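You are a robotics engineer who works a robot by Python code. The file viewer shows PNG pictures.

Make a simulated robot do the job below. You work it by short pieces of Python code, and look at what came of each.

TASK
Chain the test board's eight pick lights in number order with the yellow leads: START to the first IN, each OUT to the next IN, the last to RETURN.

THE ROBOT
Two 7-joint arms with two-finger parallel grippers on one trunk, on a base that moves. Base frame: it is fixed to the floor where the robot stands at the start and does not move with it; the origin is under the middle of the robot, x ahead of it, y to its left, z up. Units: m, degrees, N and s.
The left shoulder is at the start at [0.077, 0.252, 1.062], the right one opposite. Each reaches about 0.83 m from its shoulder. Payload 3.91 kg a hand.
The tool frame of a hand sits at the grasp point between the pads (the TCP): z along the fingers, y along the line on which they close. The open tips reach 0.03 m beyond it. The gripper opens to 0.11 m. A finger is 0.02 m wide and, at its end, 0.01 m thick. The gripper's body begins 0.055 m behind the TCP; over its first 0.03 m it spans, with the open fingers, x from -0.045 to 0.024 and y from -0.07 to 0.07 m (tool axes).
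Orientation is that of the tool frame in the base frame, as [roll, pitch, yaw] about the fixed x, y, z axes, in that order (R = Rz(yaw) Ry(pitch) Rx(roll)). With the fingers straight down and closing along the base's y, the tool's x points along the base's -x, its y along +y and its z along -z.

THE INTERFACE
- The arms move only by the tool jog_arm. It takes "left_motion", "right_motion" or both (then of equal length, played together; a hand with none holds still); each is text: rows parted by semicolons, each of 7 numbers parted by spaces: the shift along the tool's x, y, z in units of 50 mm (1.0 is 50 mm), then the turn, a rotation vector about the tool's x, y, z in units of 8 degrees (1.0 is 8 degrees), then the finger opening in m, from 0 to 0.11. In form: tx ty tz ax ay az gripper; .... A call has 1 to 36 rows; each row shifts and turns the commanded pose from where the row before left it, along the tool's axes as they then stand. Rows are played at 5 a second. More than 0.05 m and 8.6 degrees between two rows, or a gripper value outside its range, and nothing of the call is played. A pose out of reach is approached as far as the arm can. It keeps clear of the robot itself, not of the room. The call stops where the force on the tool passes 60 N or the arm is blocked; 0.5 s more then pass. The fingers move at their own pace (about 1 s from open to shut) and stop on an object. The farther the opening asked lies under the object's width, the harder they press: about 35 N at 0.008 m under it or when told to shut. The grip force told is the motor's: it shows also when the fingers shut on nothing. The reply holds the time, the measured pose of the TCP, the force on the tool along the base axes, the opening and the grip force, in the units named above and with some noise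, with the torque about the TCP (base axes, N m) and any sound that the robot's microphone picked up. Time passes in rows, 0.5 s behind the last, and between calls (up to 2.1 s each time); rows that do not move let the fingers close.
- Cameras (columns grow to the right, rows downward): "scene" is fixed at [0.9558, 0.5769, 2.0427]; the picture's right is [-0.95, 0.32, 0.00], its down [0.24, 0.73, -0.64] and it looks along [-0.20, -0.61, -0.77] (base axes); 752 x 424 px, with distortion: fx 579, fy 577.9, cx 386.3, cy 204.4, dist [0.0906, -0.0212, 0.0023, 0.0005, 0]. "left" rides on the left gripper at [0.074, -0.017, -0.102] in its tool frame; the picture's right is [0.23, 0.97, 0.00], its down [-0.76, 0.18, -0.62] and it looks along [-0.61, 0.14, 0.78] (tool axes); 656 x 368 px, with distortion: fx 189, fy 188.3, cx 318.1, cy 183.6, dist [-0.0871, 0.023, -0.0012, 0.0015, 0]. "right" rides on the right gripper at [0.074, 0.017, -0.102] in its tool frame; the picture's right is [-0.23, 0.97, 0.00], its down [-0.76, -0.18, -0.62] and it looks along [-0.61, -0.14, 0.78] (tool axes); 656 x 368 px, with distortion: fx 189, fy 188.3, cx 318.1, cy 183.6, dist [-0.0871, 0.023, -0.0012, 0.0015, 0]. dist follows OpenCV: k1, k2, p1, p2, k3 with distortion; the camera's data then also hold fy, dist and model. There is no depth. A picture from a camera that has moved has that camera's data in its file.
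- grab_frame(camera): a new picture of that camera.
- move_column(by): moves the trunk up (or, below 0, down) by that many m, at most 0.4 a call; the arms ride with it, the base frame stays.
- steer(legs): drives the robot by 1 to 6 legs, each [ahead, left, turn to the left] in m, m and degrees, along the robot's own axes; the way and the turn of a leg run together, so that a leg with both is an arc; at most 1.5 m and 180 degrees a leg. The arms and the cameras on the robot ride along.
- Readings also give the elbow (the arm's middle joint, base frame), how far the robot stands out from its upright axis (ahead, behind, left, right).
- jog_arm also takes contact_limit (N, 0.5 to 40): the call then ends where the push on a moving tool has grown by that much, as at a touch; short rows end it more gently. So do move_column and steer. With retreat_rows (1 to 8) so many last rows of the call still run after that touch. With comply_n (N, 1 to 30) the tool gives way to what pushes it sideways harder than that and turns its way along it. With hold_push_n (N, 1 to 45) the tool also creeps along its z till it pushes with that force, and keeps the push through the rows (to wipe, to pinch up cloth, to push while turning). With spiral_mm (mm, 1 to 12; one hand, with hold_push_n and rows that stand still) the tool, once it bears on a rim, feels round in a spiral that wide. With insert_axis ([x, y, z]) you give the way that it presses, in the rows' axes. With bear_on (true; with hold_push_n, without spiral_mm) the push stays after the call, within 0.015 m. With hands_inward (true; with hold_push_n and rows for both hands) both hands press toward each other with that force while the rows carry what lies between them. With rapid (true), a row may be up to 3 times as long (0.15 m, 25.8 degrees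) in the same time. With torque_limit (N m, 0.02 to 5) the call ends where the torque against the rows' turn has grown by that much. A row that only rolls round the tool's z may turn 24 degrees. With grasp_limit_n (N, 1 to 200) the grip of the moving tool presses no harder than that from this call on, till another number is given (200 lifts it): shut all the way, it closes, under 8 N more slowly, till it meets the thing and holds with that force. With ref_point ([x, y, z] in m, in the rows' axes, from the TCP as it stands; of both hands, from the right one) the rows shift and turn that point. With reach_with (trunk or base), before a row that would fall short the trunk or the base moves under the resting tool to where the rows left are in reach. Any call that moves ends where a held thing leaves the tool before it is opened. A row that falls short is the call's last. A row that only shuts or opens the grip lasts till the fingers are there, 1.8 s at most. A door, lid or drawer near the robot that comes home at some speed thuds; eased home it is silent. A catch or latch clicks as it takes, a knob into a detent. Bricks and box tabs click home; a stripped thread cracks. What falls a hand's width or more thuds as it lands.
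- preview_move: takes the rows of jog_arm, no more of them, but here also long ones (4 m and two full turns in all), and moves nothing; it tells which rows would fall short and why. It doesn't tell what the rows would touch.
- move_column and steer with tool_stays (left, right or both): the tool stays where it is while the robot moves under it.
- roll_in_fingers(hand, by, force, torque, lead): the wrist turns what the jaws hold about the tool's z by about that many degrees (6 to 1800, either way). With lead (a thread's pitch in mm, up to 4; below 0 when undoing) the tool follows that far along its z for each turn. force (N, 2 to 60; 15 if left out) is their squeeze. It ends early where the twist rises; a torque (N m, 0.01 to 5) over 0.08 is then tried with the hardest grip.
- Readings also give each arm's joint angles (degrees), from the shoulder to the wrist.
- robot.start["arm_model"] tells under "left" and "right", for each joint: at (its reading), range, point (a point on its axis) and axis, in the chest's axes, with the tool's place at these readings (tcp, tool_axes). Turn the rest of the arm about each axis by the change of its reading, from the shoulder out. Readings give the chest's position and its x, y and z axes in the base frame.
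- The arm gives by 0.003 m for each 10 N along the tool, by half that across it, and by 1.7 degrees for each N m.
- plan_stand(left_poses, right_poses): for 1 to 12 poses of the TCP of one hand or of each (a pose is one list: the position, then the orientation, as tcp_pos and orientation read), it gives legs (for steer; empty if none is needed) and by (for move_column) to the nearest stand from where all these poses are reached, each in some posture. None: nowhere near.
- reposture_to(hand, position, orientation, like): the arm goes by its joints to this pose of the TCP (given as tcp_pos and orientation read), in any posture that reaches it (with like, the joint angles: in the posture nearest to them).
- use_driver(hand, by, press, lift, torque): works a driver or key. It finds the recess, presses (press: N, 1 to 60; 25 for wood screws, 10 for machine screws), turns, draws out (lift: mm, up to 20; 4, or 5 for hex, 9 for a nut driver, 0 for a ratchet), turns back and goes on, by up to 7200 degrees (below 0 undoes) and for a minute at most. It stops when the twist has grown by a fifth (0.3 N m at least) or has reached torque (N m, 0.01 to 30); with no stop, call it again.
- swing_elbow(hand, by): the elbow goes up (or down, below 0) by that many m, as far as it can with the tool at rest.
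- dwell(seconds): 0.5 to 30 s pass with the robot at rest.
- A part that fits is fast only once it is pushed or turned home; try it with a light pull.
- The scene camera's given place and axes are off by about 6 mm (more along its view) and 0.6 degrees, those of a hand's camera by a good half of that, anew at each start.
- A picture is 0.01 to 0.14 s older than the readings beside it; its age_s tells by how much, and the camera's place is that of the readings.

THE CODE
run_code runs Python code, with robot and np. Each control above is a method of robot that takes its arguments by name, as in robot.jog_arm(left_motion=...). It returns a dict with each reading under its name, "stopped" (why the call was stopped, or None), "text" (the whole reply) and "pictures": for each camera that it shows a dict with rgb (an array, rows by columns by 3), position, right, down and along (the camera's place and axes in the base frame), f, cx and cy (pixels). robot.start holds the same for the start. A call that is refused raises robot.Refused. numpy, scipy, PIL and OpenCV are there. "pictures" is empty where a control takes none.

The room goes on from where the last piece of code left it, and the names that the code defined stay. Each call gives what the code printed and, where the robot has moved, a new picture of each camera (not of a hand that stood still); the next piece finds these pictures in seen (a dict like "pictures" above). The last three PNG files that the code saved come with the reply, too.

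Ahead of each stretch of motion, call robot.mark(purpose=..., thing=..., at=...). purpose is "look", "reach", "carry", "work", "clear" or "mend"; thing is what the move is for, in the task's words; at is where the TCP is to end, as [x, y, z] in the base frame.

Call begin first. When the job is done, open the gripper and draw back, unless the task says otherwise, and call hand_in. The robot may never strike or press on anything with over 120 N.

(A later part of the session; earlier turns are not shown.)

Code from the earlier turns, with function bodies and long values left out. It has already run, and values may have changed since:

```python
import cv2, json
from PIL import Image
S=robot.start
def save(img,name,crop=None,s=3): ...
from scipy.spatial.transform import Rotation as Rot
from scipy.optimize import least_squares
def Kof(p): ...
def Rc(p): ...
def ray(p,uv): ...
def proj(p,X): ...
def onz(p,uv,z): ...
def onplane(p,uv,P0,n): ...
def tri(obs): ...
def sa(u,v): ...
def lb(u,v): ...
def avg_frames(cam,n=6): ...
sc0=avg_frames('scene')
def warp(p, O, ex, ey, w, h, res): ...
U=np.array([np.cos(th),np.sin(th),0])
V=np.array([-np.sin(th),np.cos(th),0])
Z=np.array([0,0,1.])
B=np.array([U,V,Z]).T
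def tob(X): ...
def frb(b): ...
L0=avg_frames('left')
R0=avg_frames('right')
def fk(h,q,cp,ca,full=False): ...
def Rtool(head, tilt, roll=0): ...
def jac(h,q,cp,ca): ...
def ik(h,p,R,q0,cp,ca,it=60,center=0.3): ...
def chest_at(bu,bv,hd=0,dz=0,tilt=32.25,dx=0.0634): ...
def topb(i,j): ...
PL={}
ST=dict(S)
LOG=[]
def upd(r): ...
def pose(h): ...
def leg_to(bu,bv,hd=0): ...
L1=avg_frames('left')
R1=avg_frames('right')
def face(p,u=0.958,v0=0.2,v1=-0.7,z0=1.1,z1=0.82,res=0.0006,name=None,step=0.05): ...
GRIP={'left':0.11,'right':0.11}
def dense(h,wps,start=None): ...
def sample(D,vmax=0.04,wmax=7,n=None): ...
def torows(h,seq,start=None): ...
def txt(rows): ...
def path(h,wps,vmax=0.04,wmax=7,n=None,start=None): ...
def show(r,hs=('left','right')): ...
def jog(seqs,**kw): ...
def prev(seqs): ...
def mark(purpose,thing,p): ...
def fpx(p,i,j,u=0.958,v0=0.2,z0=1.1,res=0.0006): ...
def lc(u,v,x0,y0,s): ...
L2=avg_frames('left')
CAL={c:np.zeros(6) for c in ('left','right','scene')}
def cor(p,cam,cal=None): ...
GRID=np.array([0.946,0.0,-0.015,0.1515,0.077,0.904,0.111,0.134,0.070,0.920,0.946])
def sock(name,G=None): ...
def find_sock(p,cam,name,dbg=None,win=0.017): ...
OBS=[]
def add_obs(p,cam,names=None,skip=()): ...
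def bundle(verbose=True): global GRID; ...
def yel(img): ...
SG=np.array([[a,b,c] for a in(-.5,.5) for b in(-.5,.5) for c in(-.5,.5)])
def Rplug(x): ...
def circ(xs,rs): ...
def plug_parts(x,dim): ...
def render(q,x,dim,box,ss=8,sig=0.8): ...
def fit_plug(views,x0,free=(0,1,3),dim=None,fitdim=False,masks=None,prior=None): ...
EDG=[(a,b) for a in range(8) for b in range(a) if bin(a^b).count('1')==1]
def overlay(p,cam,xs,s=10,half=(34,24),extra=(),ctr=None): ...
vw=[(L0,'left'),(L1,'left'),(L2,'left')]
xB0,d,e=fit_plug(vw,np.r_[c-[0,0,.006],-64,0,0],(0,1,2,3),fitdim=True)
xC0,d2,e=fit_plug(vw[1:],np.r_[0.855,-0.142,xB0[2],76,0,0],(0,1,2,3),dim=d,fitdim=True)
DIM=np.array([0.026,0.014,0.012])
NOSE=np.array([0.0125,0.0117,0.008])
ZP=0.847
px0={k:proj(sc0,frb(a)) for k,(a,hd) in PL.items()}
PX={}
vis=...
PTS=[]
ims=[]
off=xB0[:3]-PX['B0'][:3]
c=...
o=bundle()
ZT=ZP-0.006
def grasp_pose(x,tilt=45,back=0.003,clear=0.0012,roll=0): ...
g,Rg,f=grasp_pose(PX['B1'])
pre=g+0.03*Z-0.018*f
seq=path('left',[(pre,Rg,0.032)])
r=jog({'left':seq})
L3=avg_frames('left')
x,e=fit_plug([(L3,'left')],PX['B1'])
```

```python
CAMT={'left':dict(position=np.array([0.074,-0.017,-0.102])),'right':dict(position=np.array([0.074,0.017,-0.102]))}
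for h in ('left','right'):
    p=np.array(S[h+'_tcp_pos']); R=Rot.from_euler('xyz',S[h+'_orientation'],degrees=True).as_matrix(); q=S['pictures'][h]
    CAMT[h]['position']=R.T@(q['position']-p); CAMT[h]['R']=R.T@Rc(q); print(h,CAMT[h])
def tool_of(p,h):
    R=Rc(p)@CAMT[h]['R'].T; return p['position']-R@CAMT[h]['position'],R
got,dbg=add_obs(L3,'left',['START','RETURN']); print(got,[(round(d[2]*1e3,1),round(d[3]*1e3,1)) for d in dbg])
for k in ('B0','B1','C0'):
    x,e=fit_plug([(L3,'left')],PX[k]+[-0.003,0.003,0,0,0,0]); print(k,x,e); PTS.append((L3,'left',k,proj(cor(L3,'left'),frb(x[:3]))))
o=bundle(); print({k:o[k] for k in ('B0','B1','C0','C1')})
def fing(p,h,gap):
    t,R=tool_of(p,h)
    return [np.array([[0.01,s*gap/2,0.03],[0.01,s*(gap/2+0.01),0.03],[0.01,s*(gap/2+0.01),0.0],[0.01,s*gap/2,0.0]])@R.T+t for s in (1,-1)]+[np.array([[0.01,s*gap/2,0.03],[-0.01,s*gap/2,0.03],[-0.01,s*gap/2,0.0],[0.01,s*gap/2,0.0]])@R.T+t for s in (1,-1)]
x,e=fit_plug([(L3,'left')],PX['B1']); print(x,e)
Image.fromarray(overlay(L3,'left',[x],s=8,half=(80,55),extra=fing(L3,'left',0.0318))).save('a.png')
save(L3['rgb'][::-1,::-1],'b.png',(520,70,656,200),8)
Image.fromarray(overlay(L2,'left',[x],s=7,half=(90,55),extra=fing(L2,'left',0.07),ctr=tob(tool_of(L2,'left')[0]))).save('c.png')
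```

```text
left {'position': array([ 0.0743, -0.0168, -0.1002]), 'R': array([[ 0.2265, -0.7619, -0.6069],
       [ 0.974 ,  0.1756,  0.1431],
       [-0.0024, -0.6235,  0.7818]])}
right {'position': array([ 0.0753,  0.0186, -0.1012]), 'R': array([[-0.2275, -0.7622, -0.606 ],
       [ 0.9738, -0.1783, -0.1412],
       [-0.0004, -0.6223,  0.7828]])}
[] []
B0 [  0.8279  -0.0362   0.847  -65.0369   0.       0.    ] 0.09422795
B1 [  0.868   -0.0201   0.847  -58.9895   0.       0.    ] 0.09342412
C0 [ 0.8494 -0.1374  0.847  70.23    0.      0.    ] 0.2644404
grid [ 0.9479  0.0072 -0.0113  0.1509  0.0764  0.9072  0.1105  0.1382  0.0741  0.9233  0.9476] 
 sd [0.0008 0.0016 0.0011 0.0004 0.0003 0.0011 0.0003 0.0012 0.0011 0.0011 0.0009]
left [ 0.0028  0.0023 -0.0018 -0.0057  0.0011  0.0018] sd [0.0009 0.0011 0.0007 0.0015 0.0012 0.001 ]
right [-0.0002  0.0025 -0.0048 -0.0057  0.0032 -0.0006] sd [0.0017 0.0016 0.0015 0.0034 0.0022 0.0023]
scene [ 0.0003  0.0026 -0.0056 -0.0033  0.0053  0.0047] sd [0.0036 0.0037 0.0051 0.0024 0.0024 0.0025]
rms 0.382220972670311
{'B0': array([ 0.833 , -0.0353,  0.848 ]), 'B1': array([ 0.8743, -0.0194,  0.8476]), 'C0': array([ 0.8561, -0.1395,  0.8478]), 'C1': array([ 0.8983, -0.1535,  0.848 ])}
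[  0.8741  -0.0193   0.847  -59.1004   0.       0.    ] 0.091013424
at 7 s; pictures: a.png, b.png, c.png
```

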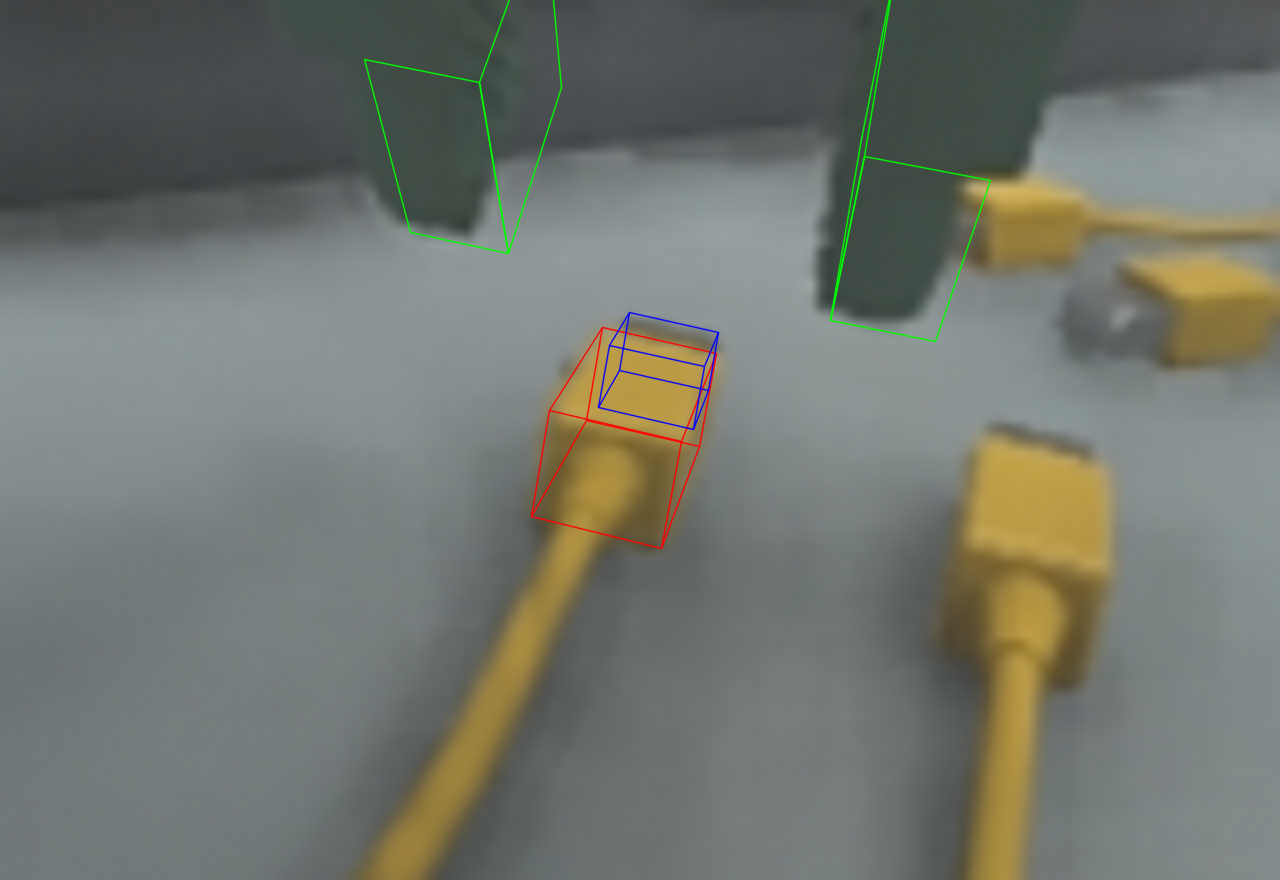

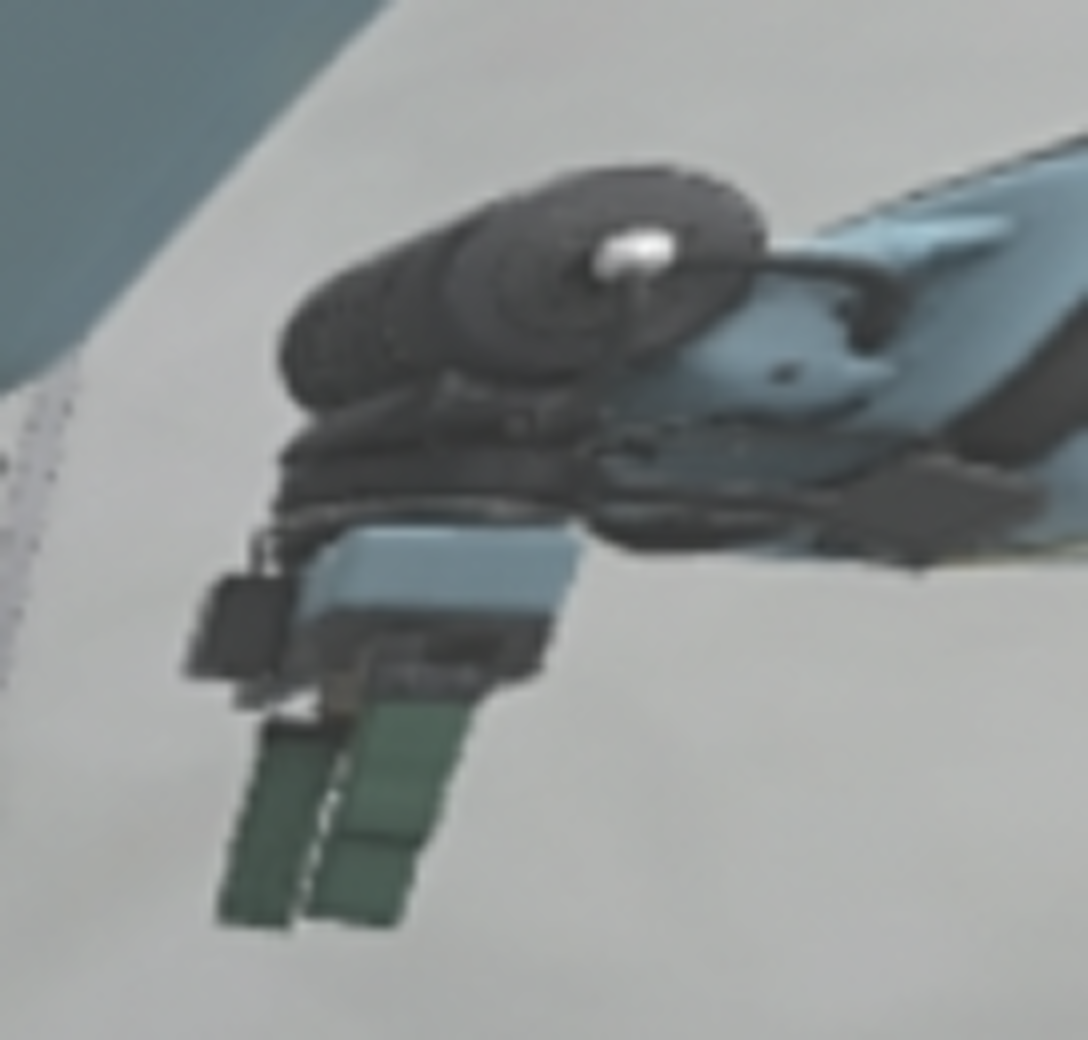

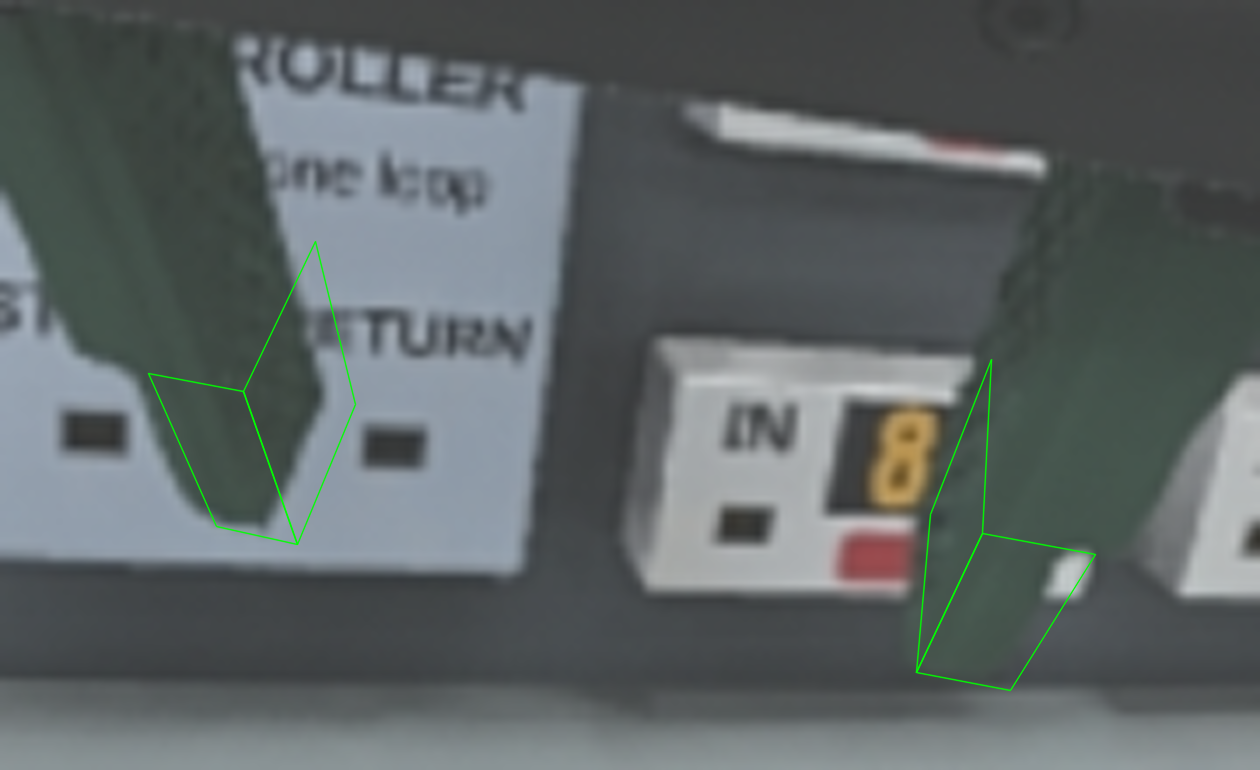

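```python
for i in range(6):
    p=robot.grab_frame(camera='left')['pictures']['left']; print(tob(p['position']),p['along'],p['right'],p['age_s'])
print('L3',tob(L3['position']),'seen',tob(seen['left']['position']),tob(r['pictures']['left']['position']))
for h in ('left','right'): CAMT[h]['position']=np.array([0.074,-0.017 if h=='left' else 0.017,-0.102])
print('tool from cam',tob(tool_of(L3,'left')[0]),'reading',tob(pose('left')[0]),'fk',tob(fk('left',ST['left_joint angles'],np.array(ST['chest position']),ST['chest axes'])[0]),'aim',tob(pre))
for l in LOG: print(l['right_tcp_pos'],l['right_orientation'],l['chest position'],l['robot x, y, heading'])
print(tool_of(R1,'right')[0])
w=face(cor(L3,'left'),0.947,v0=0.18,v1=0.03,z0=0.97,z1=0.88,res=0.00015,name='a.png',step=0.01)
```

```text
[0.7741 0.1034 0.9173] [ 0.4668 -0.8759 -0.1221] [ 0.8608  0.4817 -0.1644] 0.04
[0.7741 0.1034 0.9173] [ 0.4668 -0.8759 -0.1221] [ 0.8608  0.4817 -0.1644] 0.04
[0.7741 0.1034 0.9173] [ 0.4668 -0.8759 -0.1221] [ 0.8608  0.4817 -0.1644] 0.04
[0.7741 0.1034 0.9173] [ 0.4668 -0.8759 -0.1221] [ 0.8608  0.4817 -0.1644] 0.04
[0.7741 0.1034 0.9173] [ 0.4668 -0.8759 -0.1221] [ 0.8608  0.4817 -0.1644] 0.04
[0.7741 0.1034 0.9173] [ 0.4668 -0.8759 -0.1221] [ 0.8608  0.4817 -0.1644] 0.04
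Traceback (most recent call last):
  File "code16", line 4, in <module>
    print('L3',tob(L3['position']),'seen',tob(seen['left']['position']),tob(r['pictures']['left']['position']))
                                                                            ~~~~~~~~~~~~~^^^^^^^^
KeyError: 'left'
at 7 s; pictures: none, as the robot has not moved
```

```python
print('L3',tob(L3['position']),'seen',tob(seen['left']['position']))
for h in ('left','right'): CAMT[h]['position']=np.array([0.074,-0.017 if h=='left' else 0.017,-0.102])
print('tool from cam',tob(tool_of(L3,'left')[0]),'reading',tob(pose('left')[0]),'fk',tob(fk('left',ST['left_joint angles'],np.array(ST['chest position']),ST['chest axes'])[0]),'aim',tob(pre))
for l in LOG: print(l['left_tcp_pos'],l['right_tcp_pos'],l['right_orientation'],l['chest position'],l['robot x, y, heading'])
print([tool_of(p,'left')[0] for p in (L0,L1,L2,L3)],tool_of(R0,'right')[0],tool_of(R1,'right')[0])
w=face(cor(L3,'left'),0.947,v0=0.18,v1=0.03,z0=0.97,z1=0.88,res=0.00015,name='a.png',step=0.01)
```

```text
L3 [0.7741 0.1034 0.9173] seen [0.7741 0.1034 0.9173]
tool from cam [0.8544 0.0068 0.8977] reading [0.8546 0.0061 0.8995] fk [0.8553 0.0063 0.9001] aim [0.8537 0.006  0.9005]
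[0.7988, -0.0935, 1.0337] [0.4625, -0.8162, 0.991] [179.9, -0.1, 167.8] [0.2846, -0.2599, 1.0724] [0.228, -0.2489, -12.5]
[0.7855, -0.1001, 0.9965] [0.4618, -0.8179, 0.9914] [179.9, -0.1, 167.8] [0.2843, -0.2624, 1.071] [0.2282, -0.2493, -12.5]
[0.8366, -0.1746, 0.8995] [0.4617, -0.8178, 0.9912] [179.9, -0.1, 167.8] [0.2857, -0.2617, 1.0731] [0.2282, -0.2493, -12.5]
[array([0.5268, 0.2724, 1.0321]), array([ 0.7983, -0.0928,  1.0336]), array([ 0.7878, -0.1006,  0.9958]), array([ 0.8366, -0.1739,  0.8977])] [ 0.35   -0.505   0.9905] [ 0.4627 -0.8169  0.9894]
at 7 s; pictures: a.png
```

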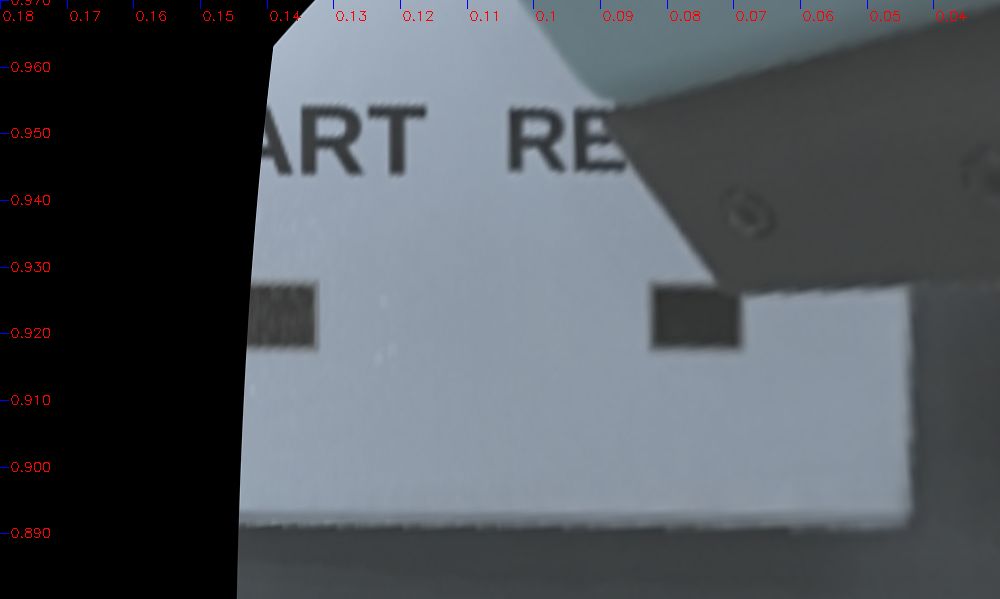

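```python
def rd(l,h): return np.array(l[h+'_tcp_pos'],float),Rot.from_euler('xyz',l[h+'_orientation'],degrees=True).as_matrix()
prs=[(L0,'left',S),(L1,'left',LOG[0]),(L2,'left',LOG[1]),(L3,'left',LOG[2]),(R0,'right',S),(R1,'right',LOG[0])]
for h in ('left','right'):
    M=Rot.from_matrix([rd(l,hh)[1].T@Rc(p) for p,hh,l in prs if hh==h]); m=M.mean(); print(h,np.degrees((m.inv()*M).as_rotvec())); CAMT[h]['R']=m.as_matrix()
# mirror-symmetric nominal mount
Mi=np.diag([1,-1,1.]); Mr=Mi@CAMT['left']['R']@np.diag([-1,1,1.]); print(Mr,CAMT['right']['R'])
CAMT['right']['R']=Mr
def place(p,h,l):
    t,R=rd(l,h); p['position']=t+R@CAMT[h]['position']; p['right'],p['down'],p['along']=(R@CAMT[h]['R']).T; p['gap']=l[h+'_finger_gap']; return p
for p,h,l in prs: place(p,h,l)
def snap(h,n=5): 
    p=avg_frames(h,n); return place(p,h,ST) if h!='scene' else p
save(L0['rgb'],'a.png',(210,110,420,200),7)
save(R1['rgb'],'b.png',(210,110,420,200),7)
```

```text
left [[-0.0292  0.1035  0.0926]
 [ 0.0104 -0.0939 -0.0176]
 [-0.0397 -0.0359 -0.0692]
 [ 0.0585  0.0263 -0.0057]]
right [[ 0.0548  0.0241  0.0527]
 [-0.0548 -0.0241 -0.0527]]
[[-0.2266 -0.7618 -0.6069]
 [ 0.974  -0.1773 -0.1412]
 [-0.     -0.6231  0.7822]] [[-0.227  -0.7618 -0.6067]
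 [ 0.9739 -0.1773 -0.1418]
 [ 0.0005 -0.623   0.7822]]
at 7 s; pictures: a.png, b.png
```

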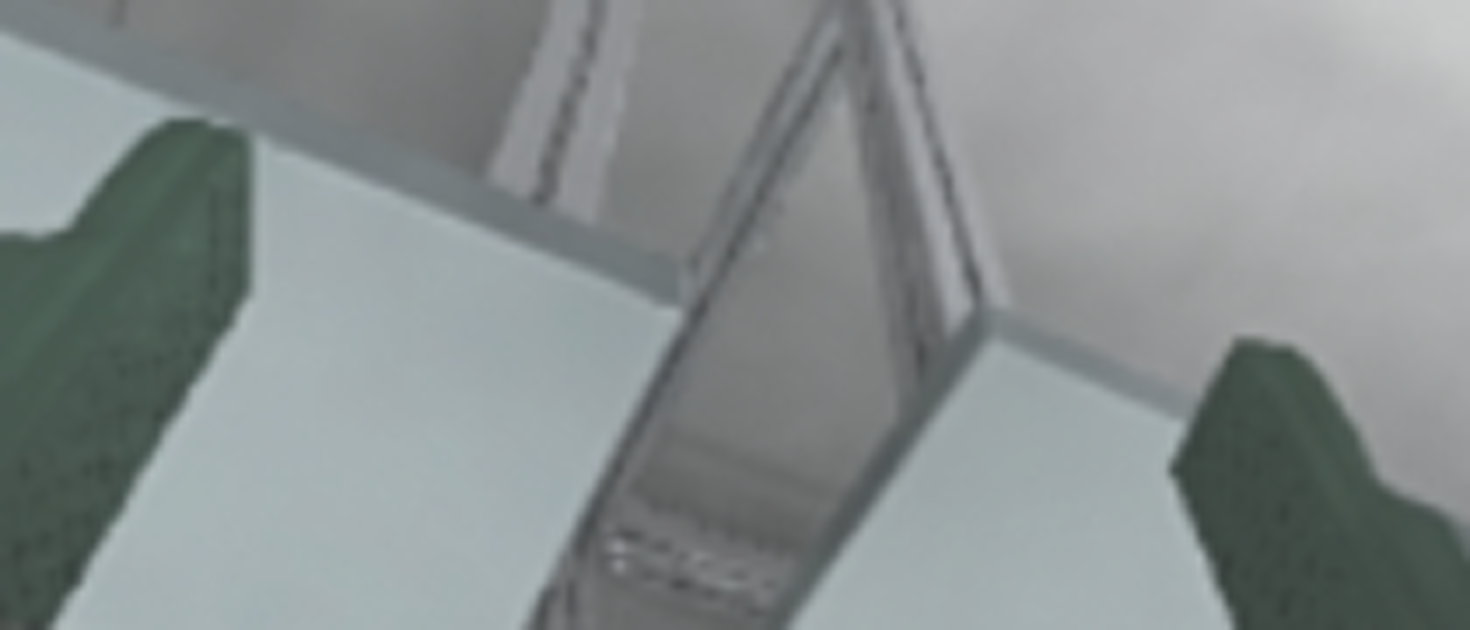

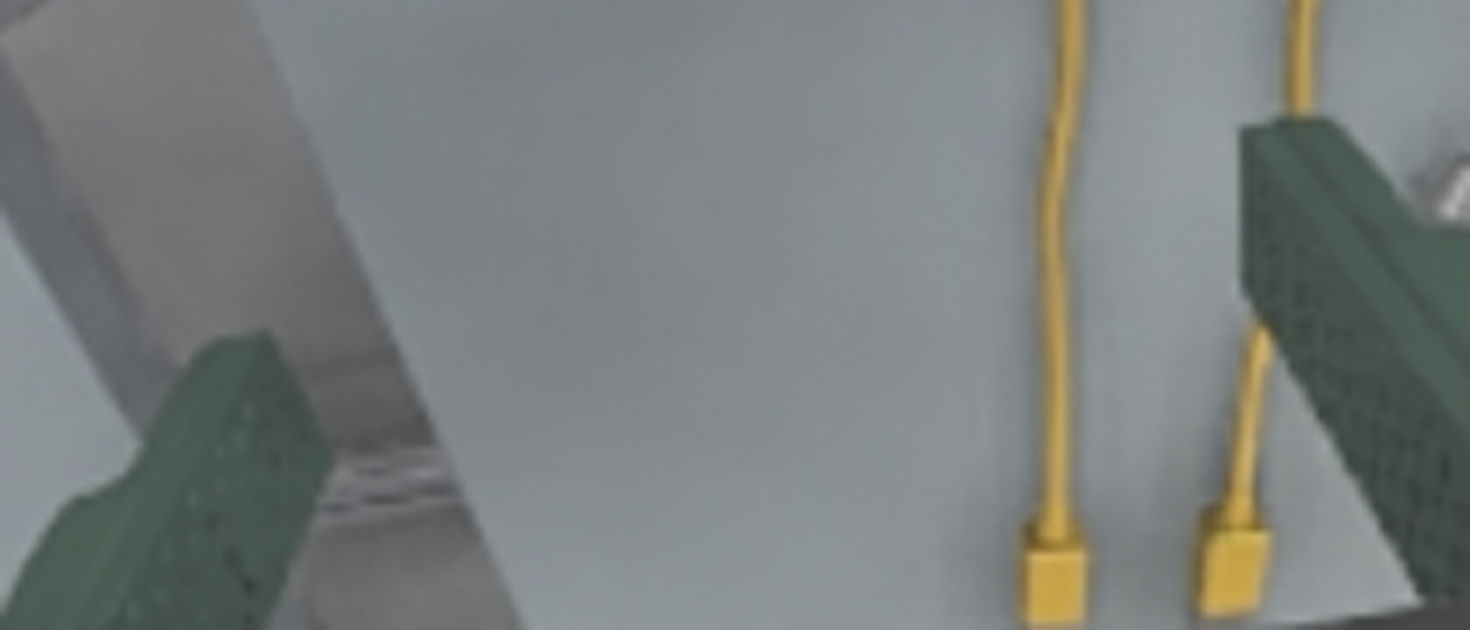

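```python
uv=proj(cor(seen['left'],'left'),frb([0.947,0.18-696.5*0.00015,0.97-317*0.00015])); print(uv); OBS.append((L3,'left','RETURN',uv))
TIP=[('left',-1,1,lc(251,134,210,110,7)),('left',-1,-1,lc(253,293,210,110,7)),('left',1,1,lc(1237,338,210,110,7)),('left',1,-1,lc(1170,468,210,110,7)),
     ('right',-1,1,lc(268,329,210,110,7)),('right',-1,-1,lc(335,455,210,110,7)),('right',1,1,lc(1240,128,210,110,7)),('right',1,-1,lc(1241,287,210,110,7))]
TC={h:dict(S['pictures'][h],position=CAMT[h]['position'],right=CAMT[h]['R'][:,0],down=CAMT[h]['R'][:,1],along=CAMT[h]['R'][:,2]) for h in ('left','right')}
FG=np.array([0.01,0.03,0.0,0.0])
def bundle(verbose=True):
    global GRID,FG
    keys=sorted({k for _,_,k,_ in PTS}); X0=[tri([(cor(p,c),uv) for p,c,kk,uv in PTS if kk==k])[0] for k in keys]
    cams=['left','right','scene']
    pics=list({id(o[0]):o[0] for o in OBS+PTS}.values()); pi={id(p):i for i,p in enumerate(pics)}
    def unpack(x): return x[:11],{c:x[11+6*i:17+6*i] for i,c in enumerate(cams)},x[33:33+3*len(keys)].reshape(-1,3),x[33+3*len(keys):].reshape(-1,6),x[29:33]
    def res(x,raw=False):
        G,C,X,D,F=unpack(x); r=[]; cache={}
        def cp_(p,c):
            if id(p) not in cache: cache[id(p)]=cor(p,c,C[c]+D[pi[id(p)]])
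            return cache[id(p)]
        for p,c,n,uv in OBS: r+=list((proj(cp_(p,c),frb(sock(n,G)))-uv)/0.2)
        for p,c,k,uv in PTS: r+=list((proj(cp_(p,c),X[keys.index(k)])-uv)/0.35)
        for h,sy,sx,uv in TIP: r+=list((proj(cor(TC[h],h,C[h]),[sx*F[0]+F[3],sy*(0.055+F[2]),F[1]])-uv)/0.35)
        if raw: return np.array(r)
        for c in cams:
            s=np.array([.002]*3+[.004]*3) if c!='scene' else np.array([.004,.004,.008,.007,.007,.007])
            r+=list(C[c]/s)
        r+=list((D/np.array([.0003]*3+[.001]*3)).ravel())
        r+=list((F-[0.01,0.03,0,0])/[0.001,0.001,0.001,0.0005])
        r.append((G[10]-G[0])/0.002)
        if len(keys): r+=list((X[:,2]-X[:,2].mean())/0.0007)
        return np.array(r)
    x0=np.r_[GRID,np.concatenate([CAL[c] for c in cams]),FG,np.ravel(X0),np.zeros(6*len(pics))]
    s=least_squares(res,x0,loss='soft_l1',f_scale=2,x_scale=0.001,max_nfev=25)
    G,C,X,D,FG=unpack(s.x); GRID=G.copy()
    for c in cams: CAL[c]=C[c].copy()
    sd=np.sqrt(np.diag(np.linalg.inv(s.jac.T@s.jac)))
    if verbose:
        print('grid',G,'\n sd',sd[:11],'finger',FG); 
        for i,c in enumerate(cams): print(c,C[c],'sd',sd[11+6*i:17+6*i])
        print('rms',np.sqrt(np.mean(res(s.x,True)**2)),'max D',np.abs(D).max(0))
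    return dict(zip(keys,tob(X))) if len(keys) else {}
o=bundle(); print(o)
ZP=np.mean([v[2] for v in o.values()]); ZT=ZP-0.006; print(ZP)
x,e=fit_plug([(L3,'left')],np.r_[o['B1'][:2],ZP,-59,0,0]); print(x,e)
Image.fromarray(overlay(L3,'left',[x],s=8,half=(80,55),extra=fing(L3,'left',0.0318))).save('a.png')
```

```text
[460.9905 232.6375]
grid [ 0.9458  0.0088 -0.0137  0.1497  0.076   0.905   0.1097  0.1351  0.0713  0.9209  0.946 ] 
 sd [0.0006 0.0014 0.0004 0.0002 0.0002 0.0006 0.0002 0.0005 0.0004 0.0006 0.0006] finger [0.0097 0.0305 0.0008 0.0004]
left [ 0.0009 -0.0009  0.0006 -0.0046  0.0008  0.0026] sd [0.0002 0.0006 0.0005 0.0014 0.0012 0.0009]
right [ 0.0014  0.0002 -0.0013 -0.0061  0.0017 -0.0044] sd [0.0003 0.0006 0.0007 0.0022 0.0016 0.0014]
scene [ 0.0004  0.0021 -0.0004 -0.0033  0.0061  0.0034] sd [0.0034 0.0033 0.0036 0.0023 0.0024 0.0024]
rms 0.3255241094228951 max D [0.0001 0.0001 0.0004 0.0004 0.0007 0.0004]
{'A0': array([0.6374, 0.0265, 0.8463]), 'A1': array([0.6779, 0.0154, 0.8463]), 'B0': array([ 0.8314, -0.0373,  0.8467]), 'B1': array([ 0.8719, -0.0212,  0.8466]), 'C0': array([ 0.8542, -0.1408,  0.8464]), 'C1': array([ 0.8962, -0.1549,  0.8463]), 'D0': array([ 0.6445, -0.3625,  0.8468]), 'D1': array([ 0.687 , -0.3374,  0.8468]), 'E0': array([ 0.6624, -0.526 ,  0.8461]), 'E1': array([ 0.7023, -0.5463,  0.8461]), 'F0': array([ 0.7844, -0.615 ,  0.8463]), 'F1': array([ 0.7787, -0.6587,  0.8461]), 'G0': array([ 0.8524, -0.5547,  0.8463]), 'G1': array([ 0.8949, -0.5649,  0.8463])}
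0.8463926010144452
[  0.8721  -0.0215   0.8464 -59.0613   0.       0.    ] 0.098092966
at 7 s; pictures: a.png
```

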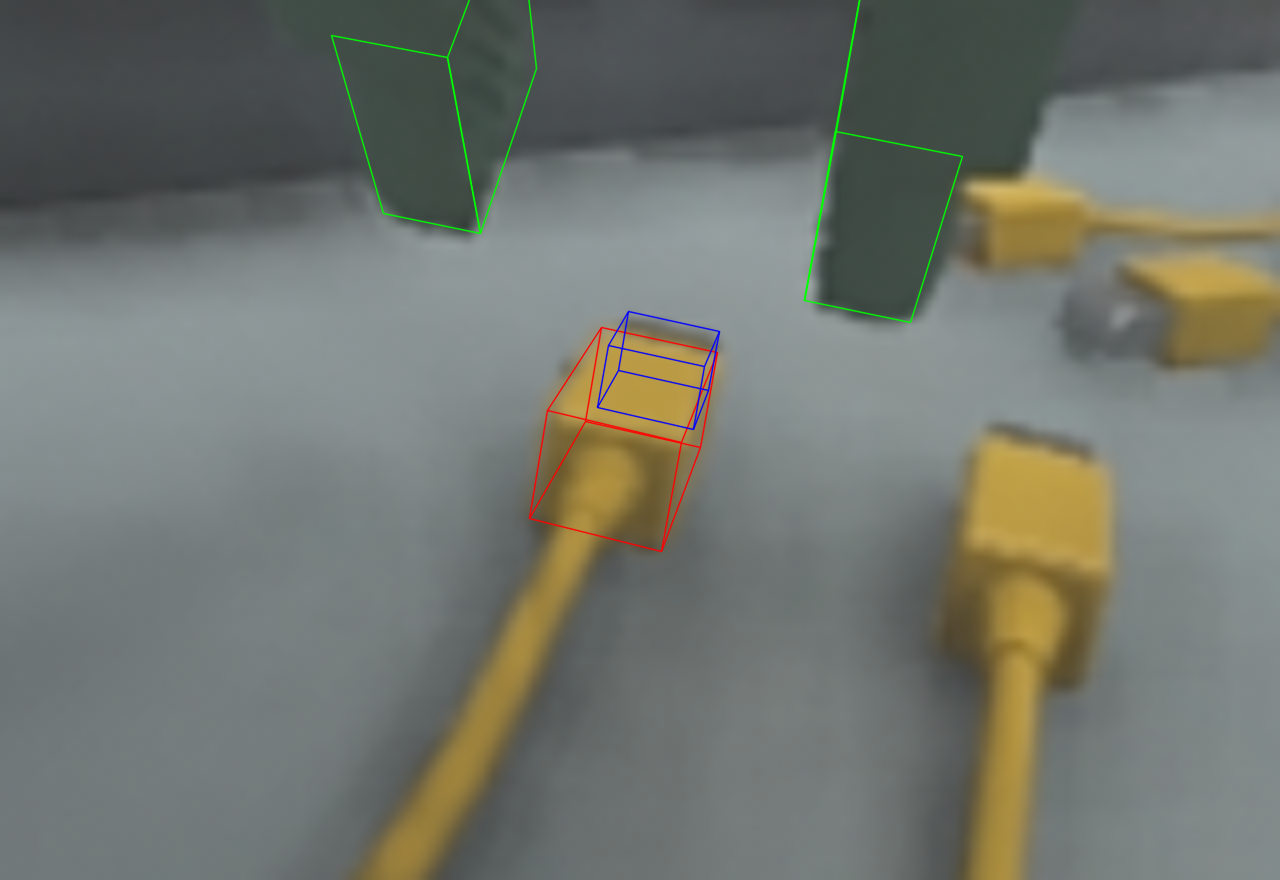

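```python
for k in PX:
    PX[k][2]=ZP
    if k in o: PX[k][:2]=o[k][:2]
PX['B1']=x.copy()
g,Rg,f=grasp_pose(x,45,clear=0.0018)
seq=path('left',[(g+0.012*Z-0.003*f,Rg),(g,Rg)],vmax=0.014)
seq+=[(g,Rg,0.0)]
mark('reach','first yellow lead, plug for START',g)
r=jog({'left':seq})
L4=snap('left')
Image.fromarray(overlay(L4,'left',[x],s=10,half=(60,45),extra=fing(L4,'left',ST['left_finger_gap']))).save('a.png')
print(tob(g))
```

```text
t 8.2 stopped: None
left tcp_b [ 0.8627 -0.0062  0.8714] head -59.2 tilt 45.0 roll 0.0 F_b [ 0.8 -1.4 -0.1] T_b [0. 0. 0.] gap 0.0137 grip 34.6 q [101.7, 53.8, -72.2, 102.0, 90.7, -49.8, -17.4] elb [0.56  0.306 0.992]
left joints allow a turn about the tool's z of: [150.0, -190.0]
[ 0.8633 -0.0068  0.8705]
at 8 s; pictures: scene, left, a.png
```

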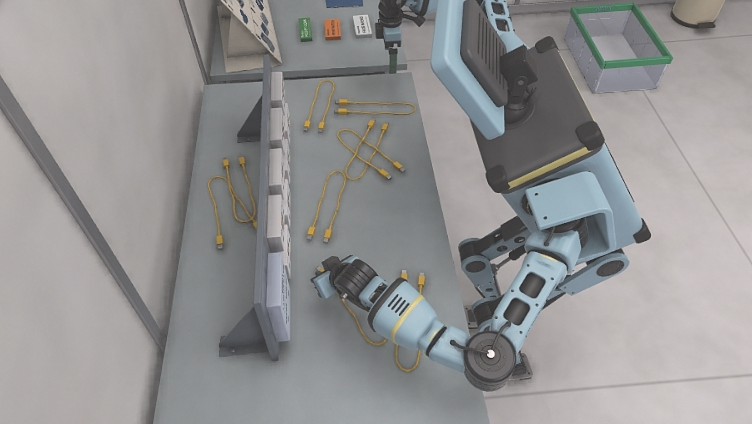

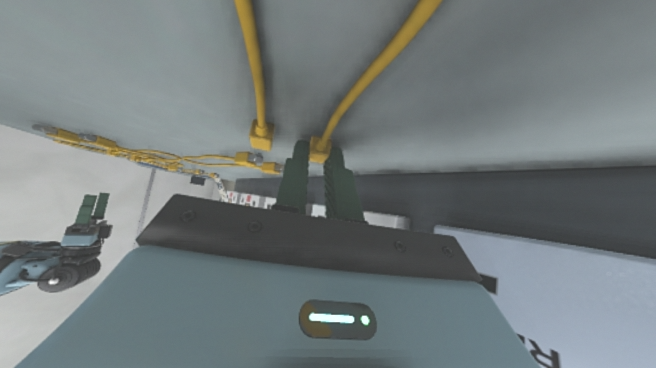

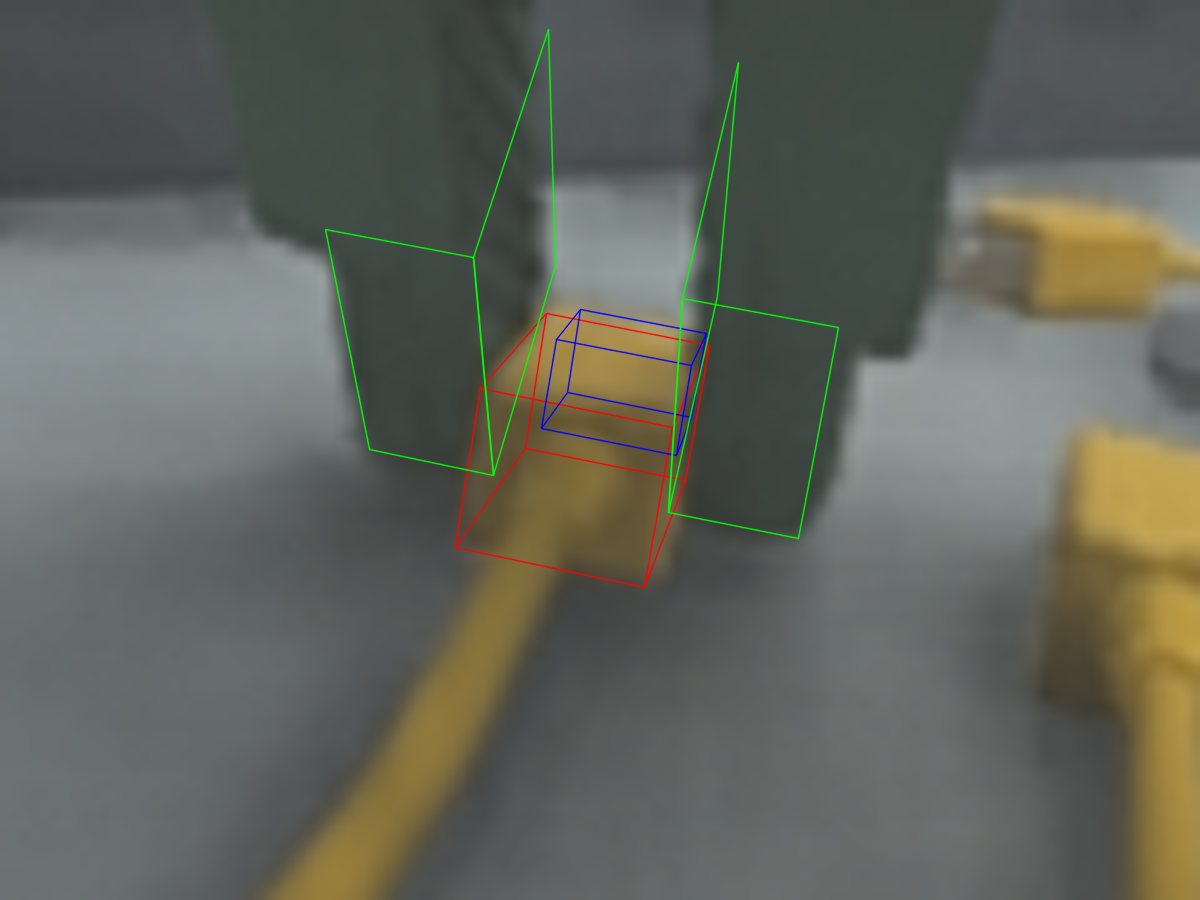

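```python
HOLD={}
def set_hold(h,x,center=True):
    t,R=pose(h); c=R.T@(frb(x[:3])-t); Rp=R.T@Rplug(x)
    if center:
        c[1]=0; a=Rp[:,0].copy(); a[1]=0; a/=np.linalg.norm(a); y=np.array([0,1.,0]); Rp=np.array([a,y,np.cross(a,y)]).T
    HOLD[h]=(c,Rp); print('hold',c,'axis angle',np.degrees(np.arctan2(-Rp[0,0],Rp[2,0])))
def held_x(h,tR=None):
    t,R=pose(h) if tR is None else tR; c,Rp=HOLD[h]
    return np.r_[tob(t+R@c),Rot.from_matrix(B.T@R@Rp).as_euler('ZYX',degrees=True)]
def tool_for(h,x):
    c,Rp=HOLD[h]; R=Rplug(x)@Rp.T; return frb(x[:3])-R@c,R
def bhead(): return -np.degrees(np.arctan(GRID[1]))
def at_sock(name,gap,dv=0,dz=0):
    # plug pose with the nose tip 'gap' in front of the face
    s=sock(name); a=np.radians(bhead()); f=np.array([np.cos(a),np.sin(a),0])
    return np.r_[s-f*(DIM[0]/2+NOSE[0]+gap)+[0,dv,dz],bhead(),0,0]
def sock_poly(name):
    s=sock(name); return frb(s+np.array([[0,.0067,.0048],[0,-.0067,.0048],[0,-.0067,-.0048],[0,.0067,-.0048]]))
xx=x.copy(); xx[2]+=0.0005
set_hold('left',xx)
tp,Rp_=tool_for('left',at_sock('START',0.018,0.003,-0.006))
w1=tool_for('left',np.r_[0.868,-0.005,0.875,-52,0,0]); w2=tool_for('left',np.r_[0.872,0.08,0.908,-20,0,0])
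seq=path('left',[w1,w2,(tp,Rp_)],vmax=0.025,wmax=6)
prev({'left':seq})
mark('carry','first yellow lead, plug to START',tp)
r=jog({'left':seq})
L5=snap('left')
Image.fromarray(overlay(L5,'left',[held_x('left')],s=10,half=(60,45),extra=[sock_poly('START'),sock_poly('RETURN')])).save('a.png')
print(held_x('left'))
```

```text
hold [0.0046 0.     0.03  ] axis angle 45.0
11 rows: every row is in reach
t 10.8 stopped: None
left tcp_b [0.8872 0.1389 0.9392] head -0.2 tilt 44.9 roll -0.1 F_b [-0.1 -0.2  0.4] T_b [0.02 0.   0.03] gap 0.0136 grip 35.1 q [107.2, 63.2, -69.2, 111.5, 53.0, -68.4, 50.3] elb [0.523 0.342 1.026]
left joints allow a turn about the tool's z of: [230.0, -210.0]
[ 0.9051  0.1388  0.9147 -0.2414  0.0998 -0.1417]
at 11 s; pictures: scene, left, a.png
```

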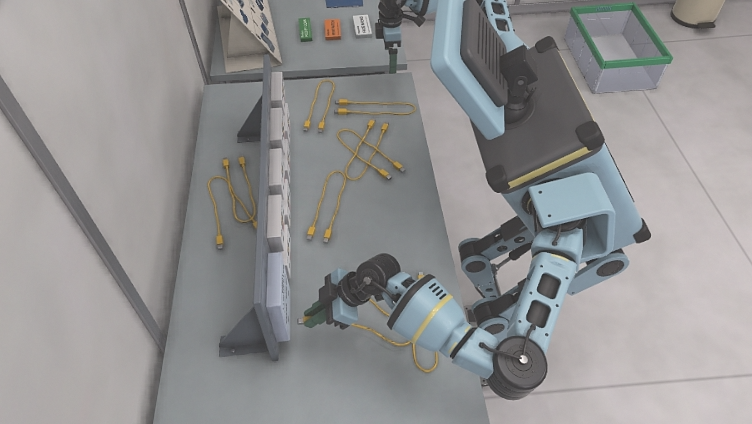

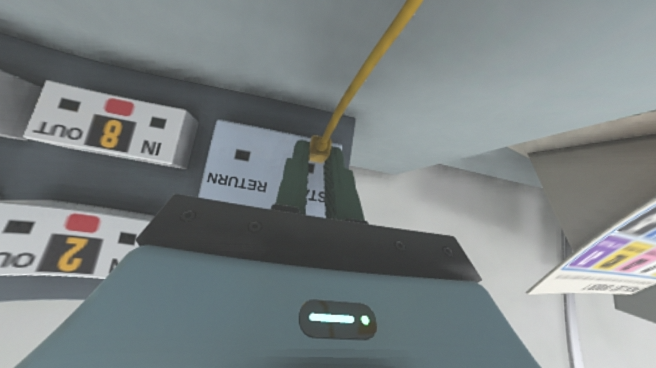

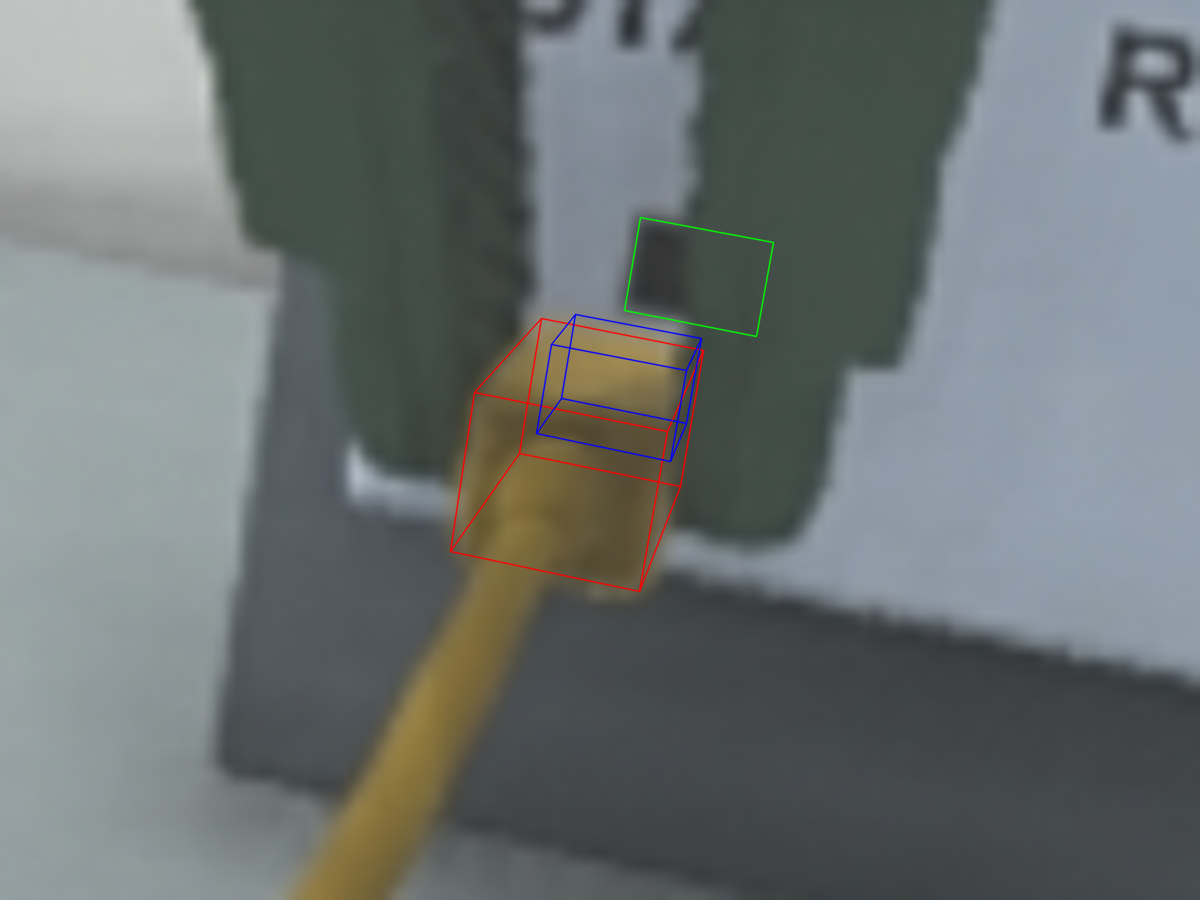

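```python
got,dbg=add_obs(L5,'left',['RETURN','8IN','8OUT','2OUT']); print(got)
o=bundle()
def approach(h,name,gap=0.003,dv=0,dz=0):
    w=[tool_for(h,at_sock(name,gap+0.005,dv,dz)),tool_for(h,at_sock(name,gap,dv,dz))]
    return path(h,w,vmax=0.008)
def push_seq(h,name,g0,g1,dv=0,dz=0,step=0.003):
    n=int(np.ceil(abs(g0-g1)/step)); return [tool_for(h,at_sock(name,gp,dv,dz))+(GRIP[h],) for gp in np.linspace(g0,g1,n+1)[1:]]
def depth(h,name):
    x=held_x(h); tip=x[:3]+tob(Rplug(x)[:,0])*(DIM[0]/2+NOSE[0]); d=tip-sock(name); print('nose tip from socket (in, left, up) mm',(d*1000).round(1),'angles',x[3:].round(1)); return d
seq=approach('left','START')+push_seq('left','START',0.003,-0.016)
mark('work','first yellow lead, plug into START',tool_for('left',at_sock('START',-NOSE[0]))[0])
r=jog({'left':seq},contact_limit=15)
depth('left','START')
L6=snap('left')
Image.fromarray(overlay(L6,'left',[held_x('left')],s=10,half=(60,45),extra=[sock_poly('START'),sock_poly('RETURN')])).save('a.png')
save(snap('scene')['rgb'],'b.png',(260,280,360,360),10)
```

```text
['RETURN', '8IN', '8OUT', '2OUT']
grid [ 0.9464  0.0095 -0.0136  0.1499  0.0758  0.9055  0.1099  0.1354  0.0715  0.9215  0.9461] 
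 sd [0.0005 0.0013 0.0004 0.0002 0.0002 0.0006 0.0002 0.0004 0.0003 0.0005 0.0006] finger [0.0097 0.0299 0.0008 0.0003]
left [ 0.001  -0.0003  0.0001 -0.0046  0.0002  0.0028] sd [0.0002 0.0005 0.0005 0.001  0.0011 0.0008]
right [ 0.0014  0.0007 -0.0017 -0.0062  0.0014 -0.0042] sd [0.0003 0.0006 0.0006 0.0022 0.0015 0.0014]
scene [ 0.0005  0.0025 -0.0009 -0.0029  0.0059  0.0034] sd [0.0034 0.0033 0.0036 0.0023 0.0024 0.0023]
rms 0.38071993592384235 max D [0.0001 0.0001 0.0006 0.0004 0.0018 0.0004]
t 13.3 stopped: None
left tcp_b [0.9147 0.1366 0.9463] head -0.5 tilt 44.3 roll 0.4 F_b [-10.3   1.2   0. ] T_b [0.03 0.27 0.02] gap 0.0136 grip 34.8 q [109.9, 58.7, -70.6, 104.5, 54.6, -68.3, 46.9] elb [0.546 0.326 1.03 ]
left joints allow a turn about the tool's z of: [230.0, -200.0]
nose tip from socket (in, left, up) mm [10.4  1.  -0.2] angles [-0.4  0.7  0.4]
at 13 s; pictures: scene, left, a.png, b.png
```

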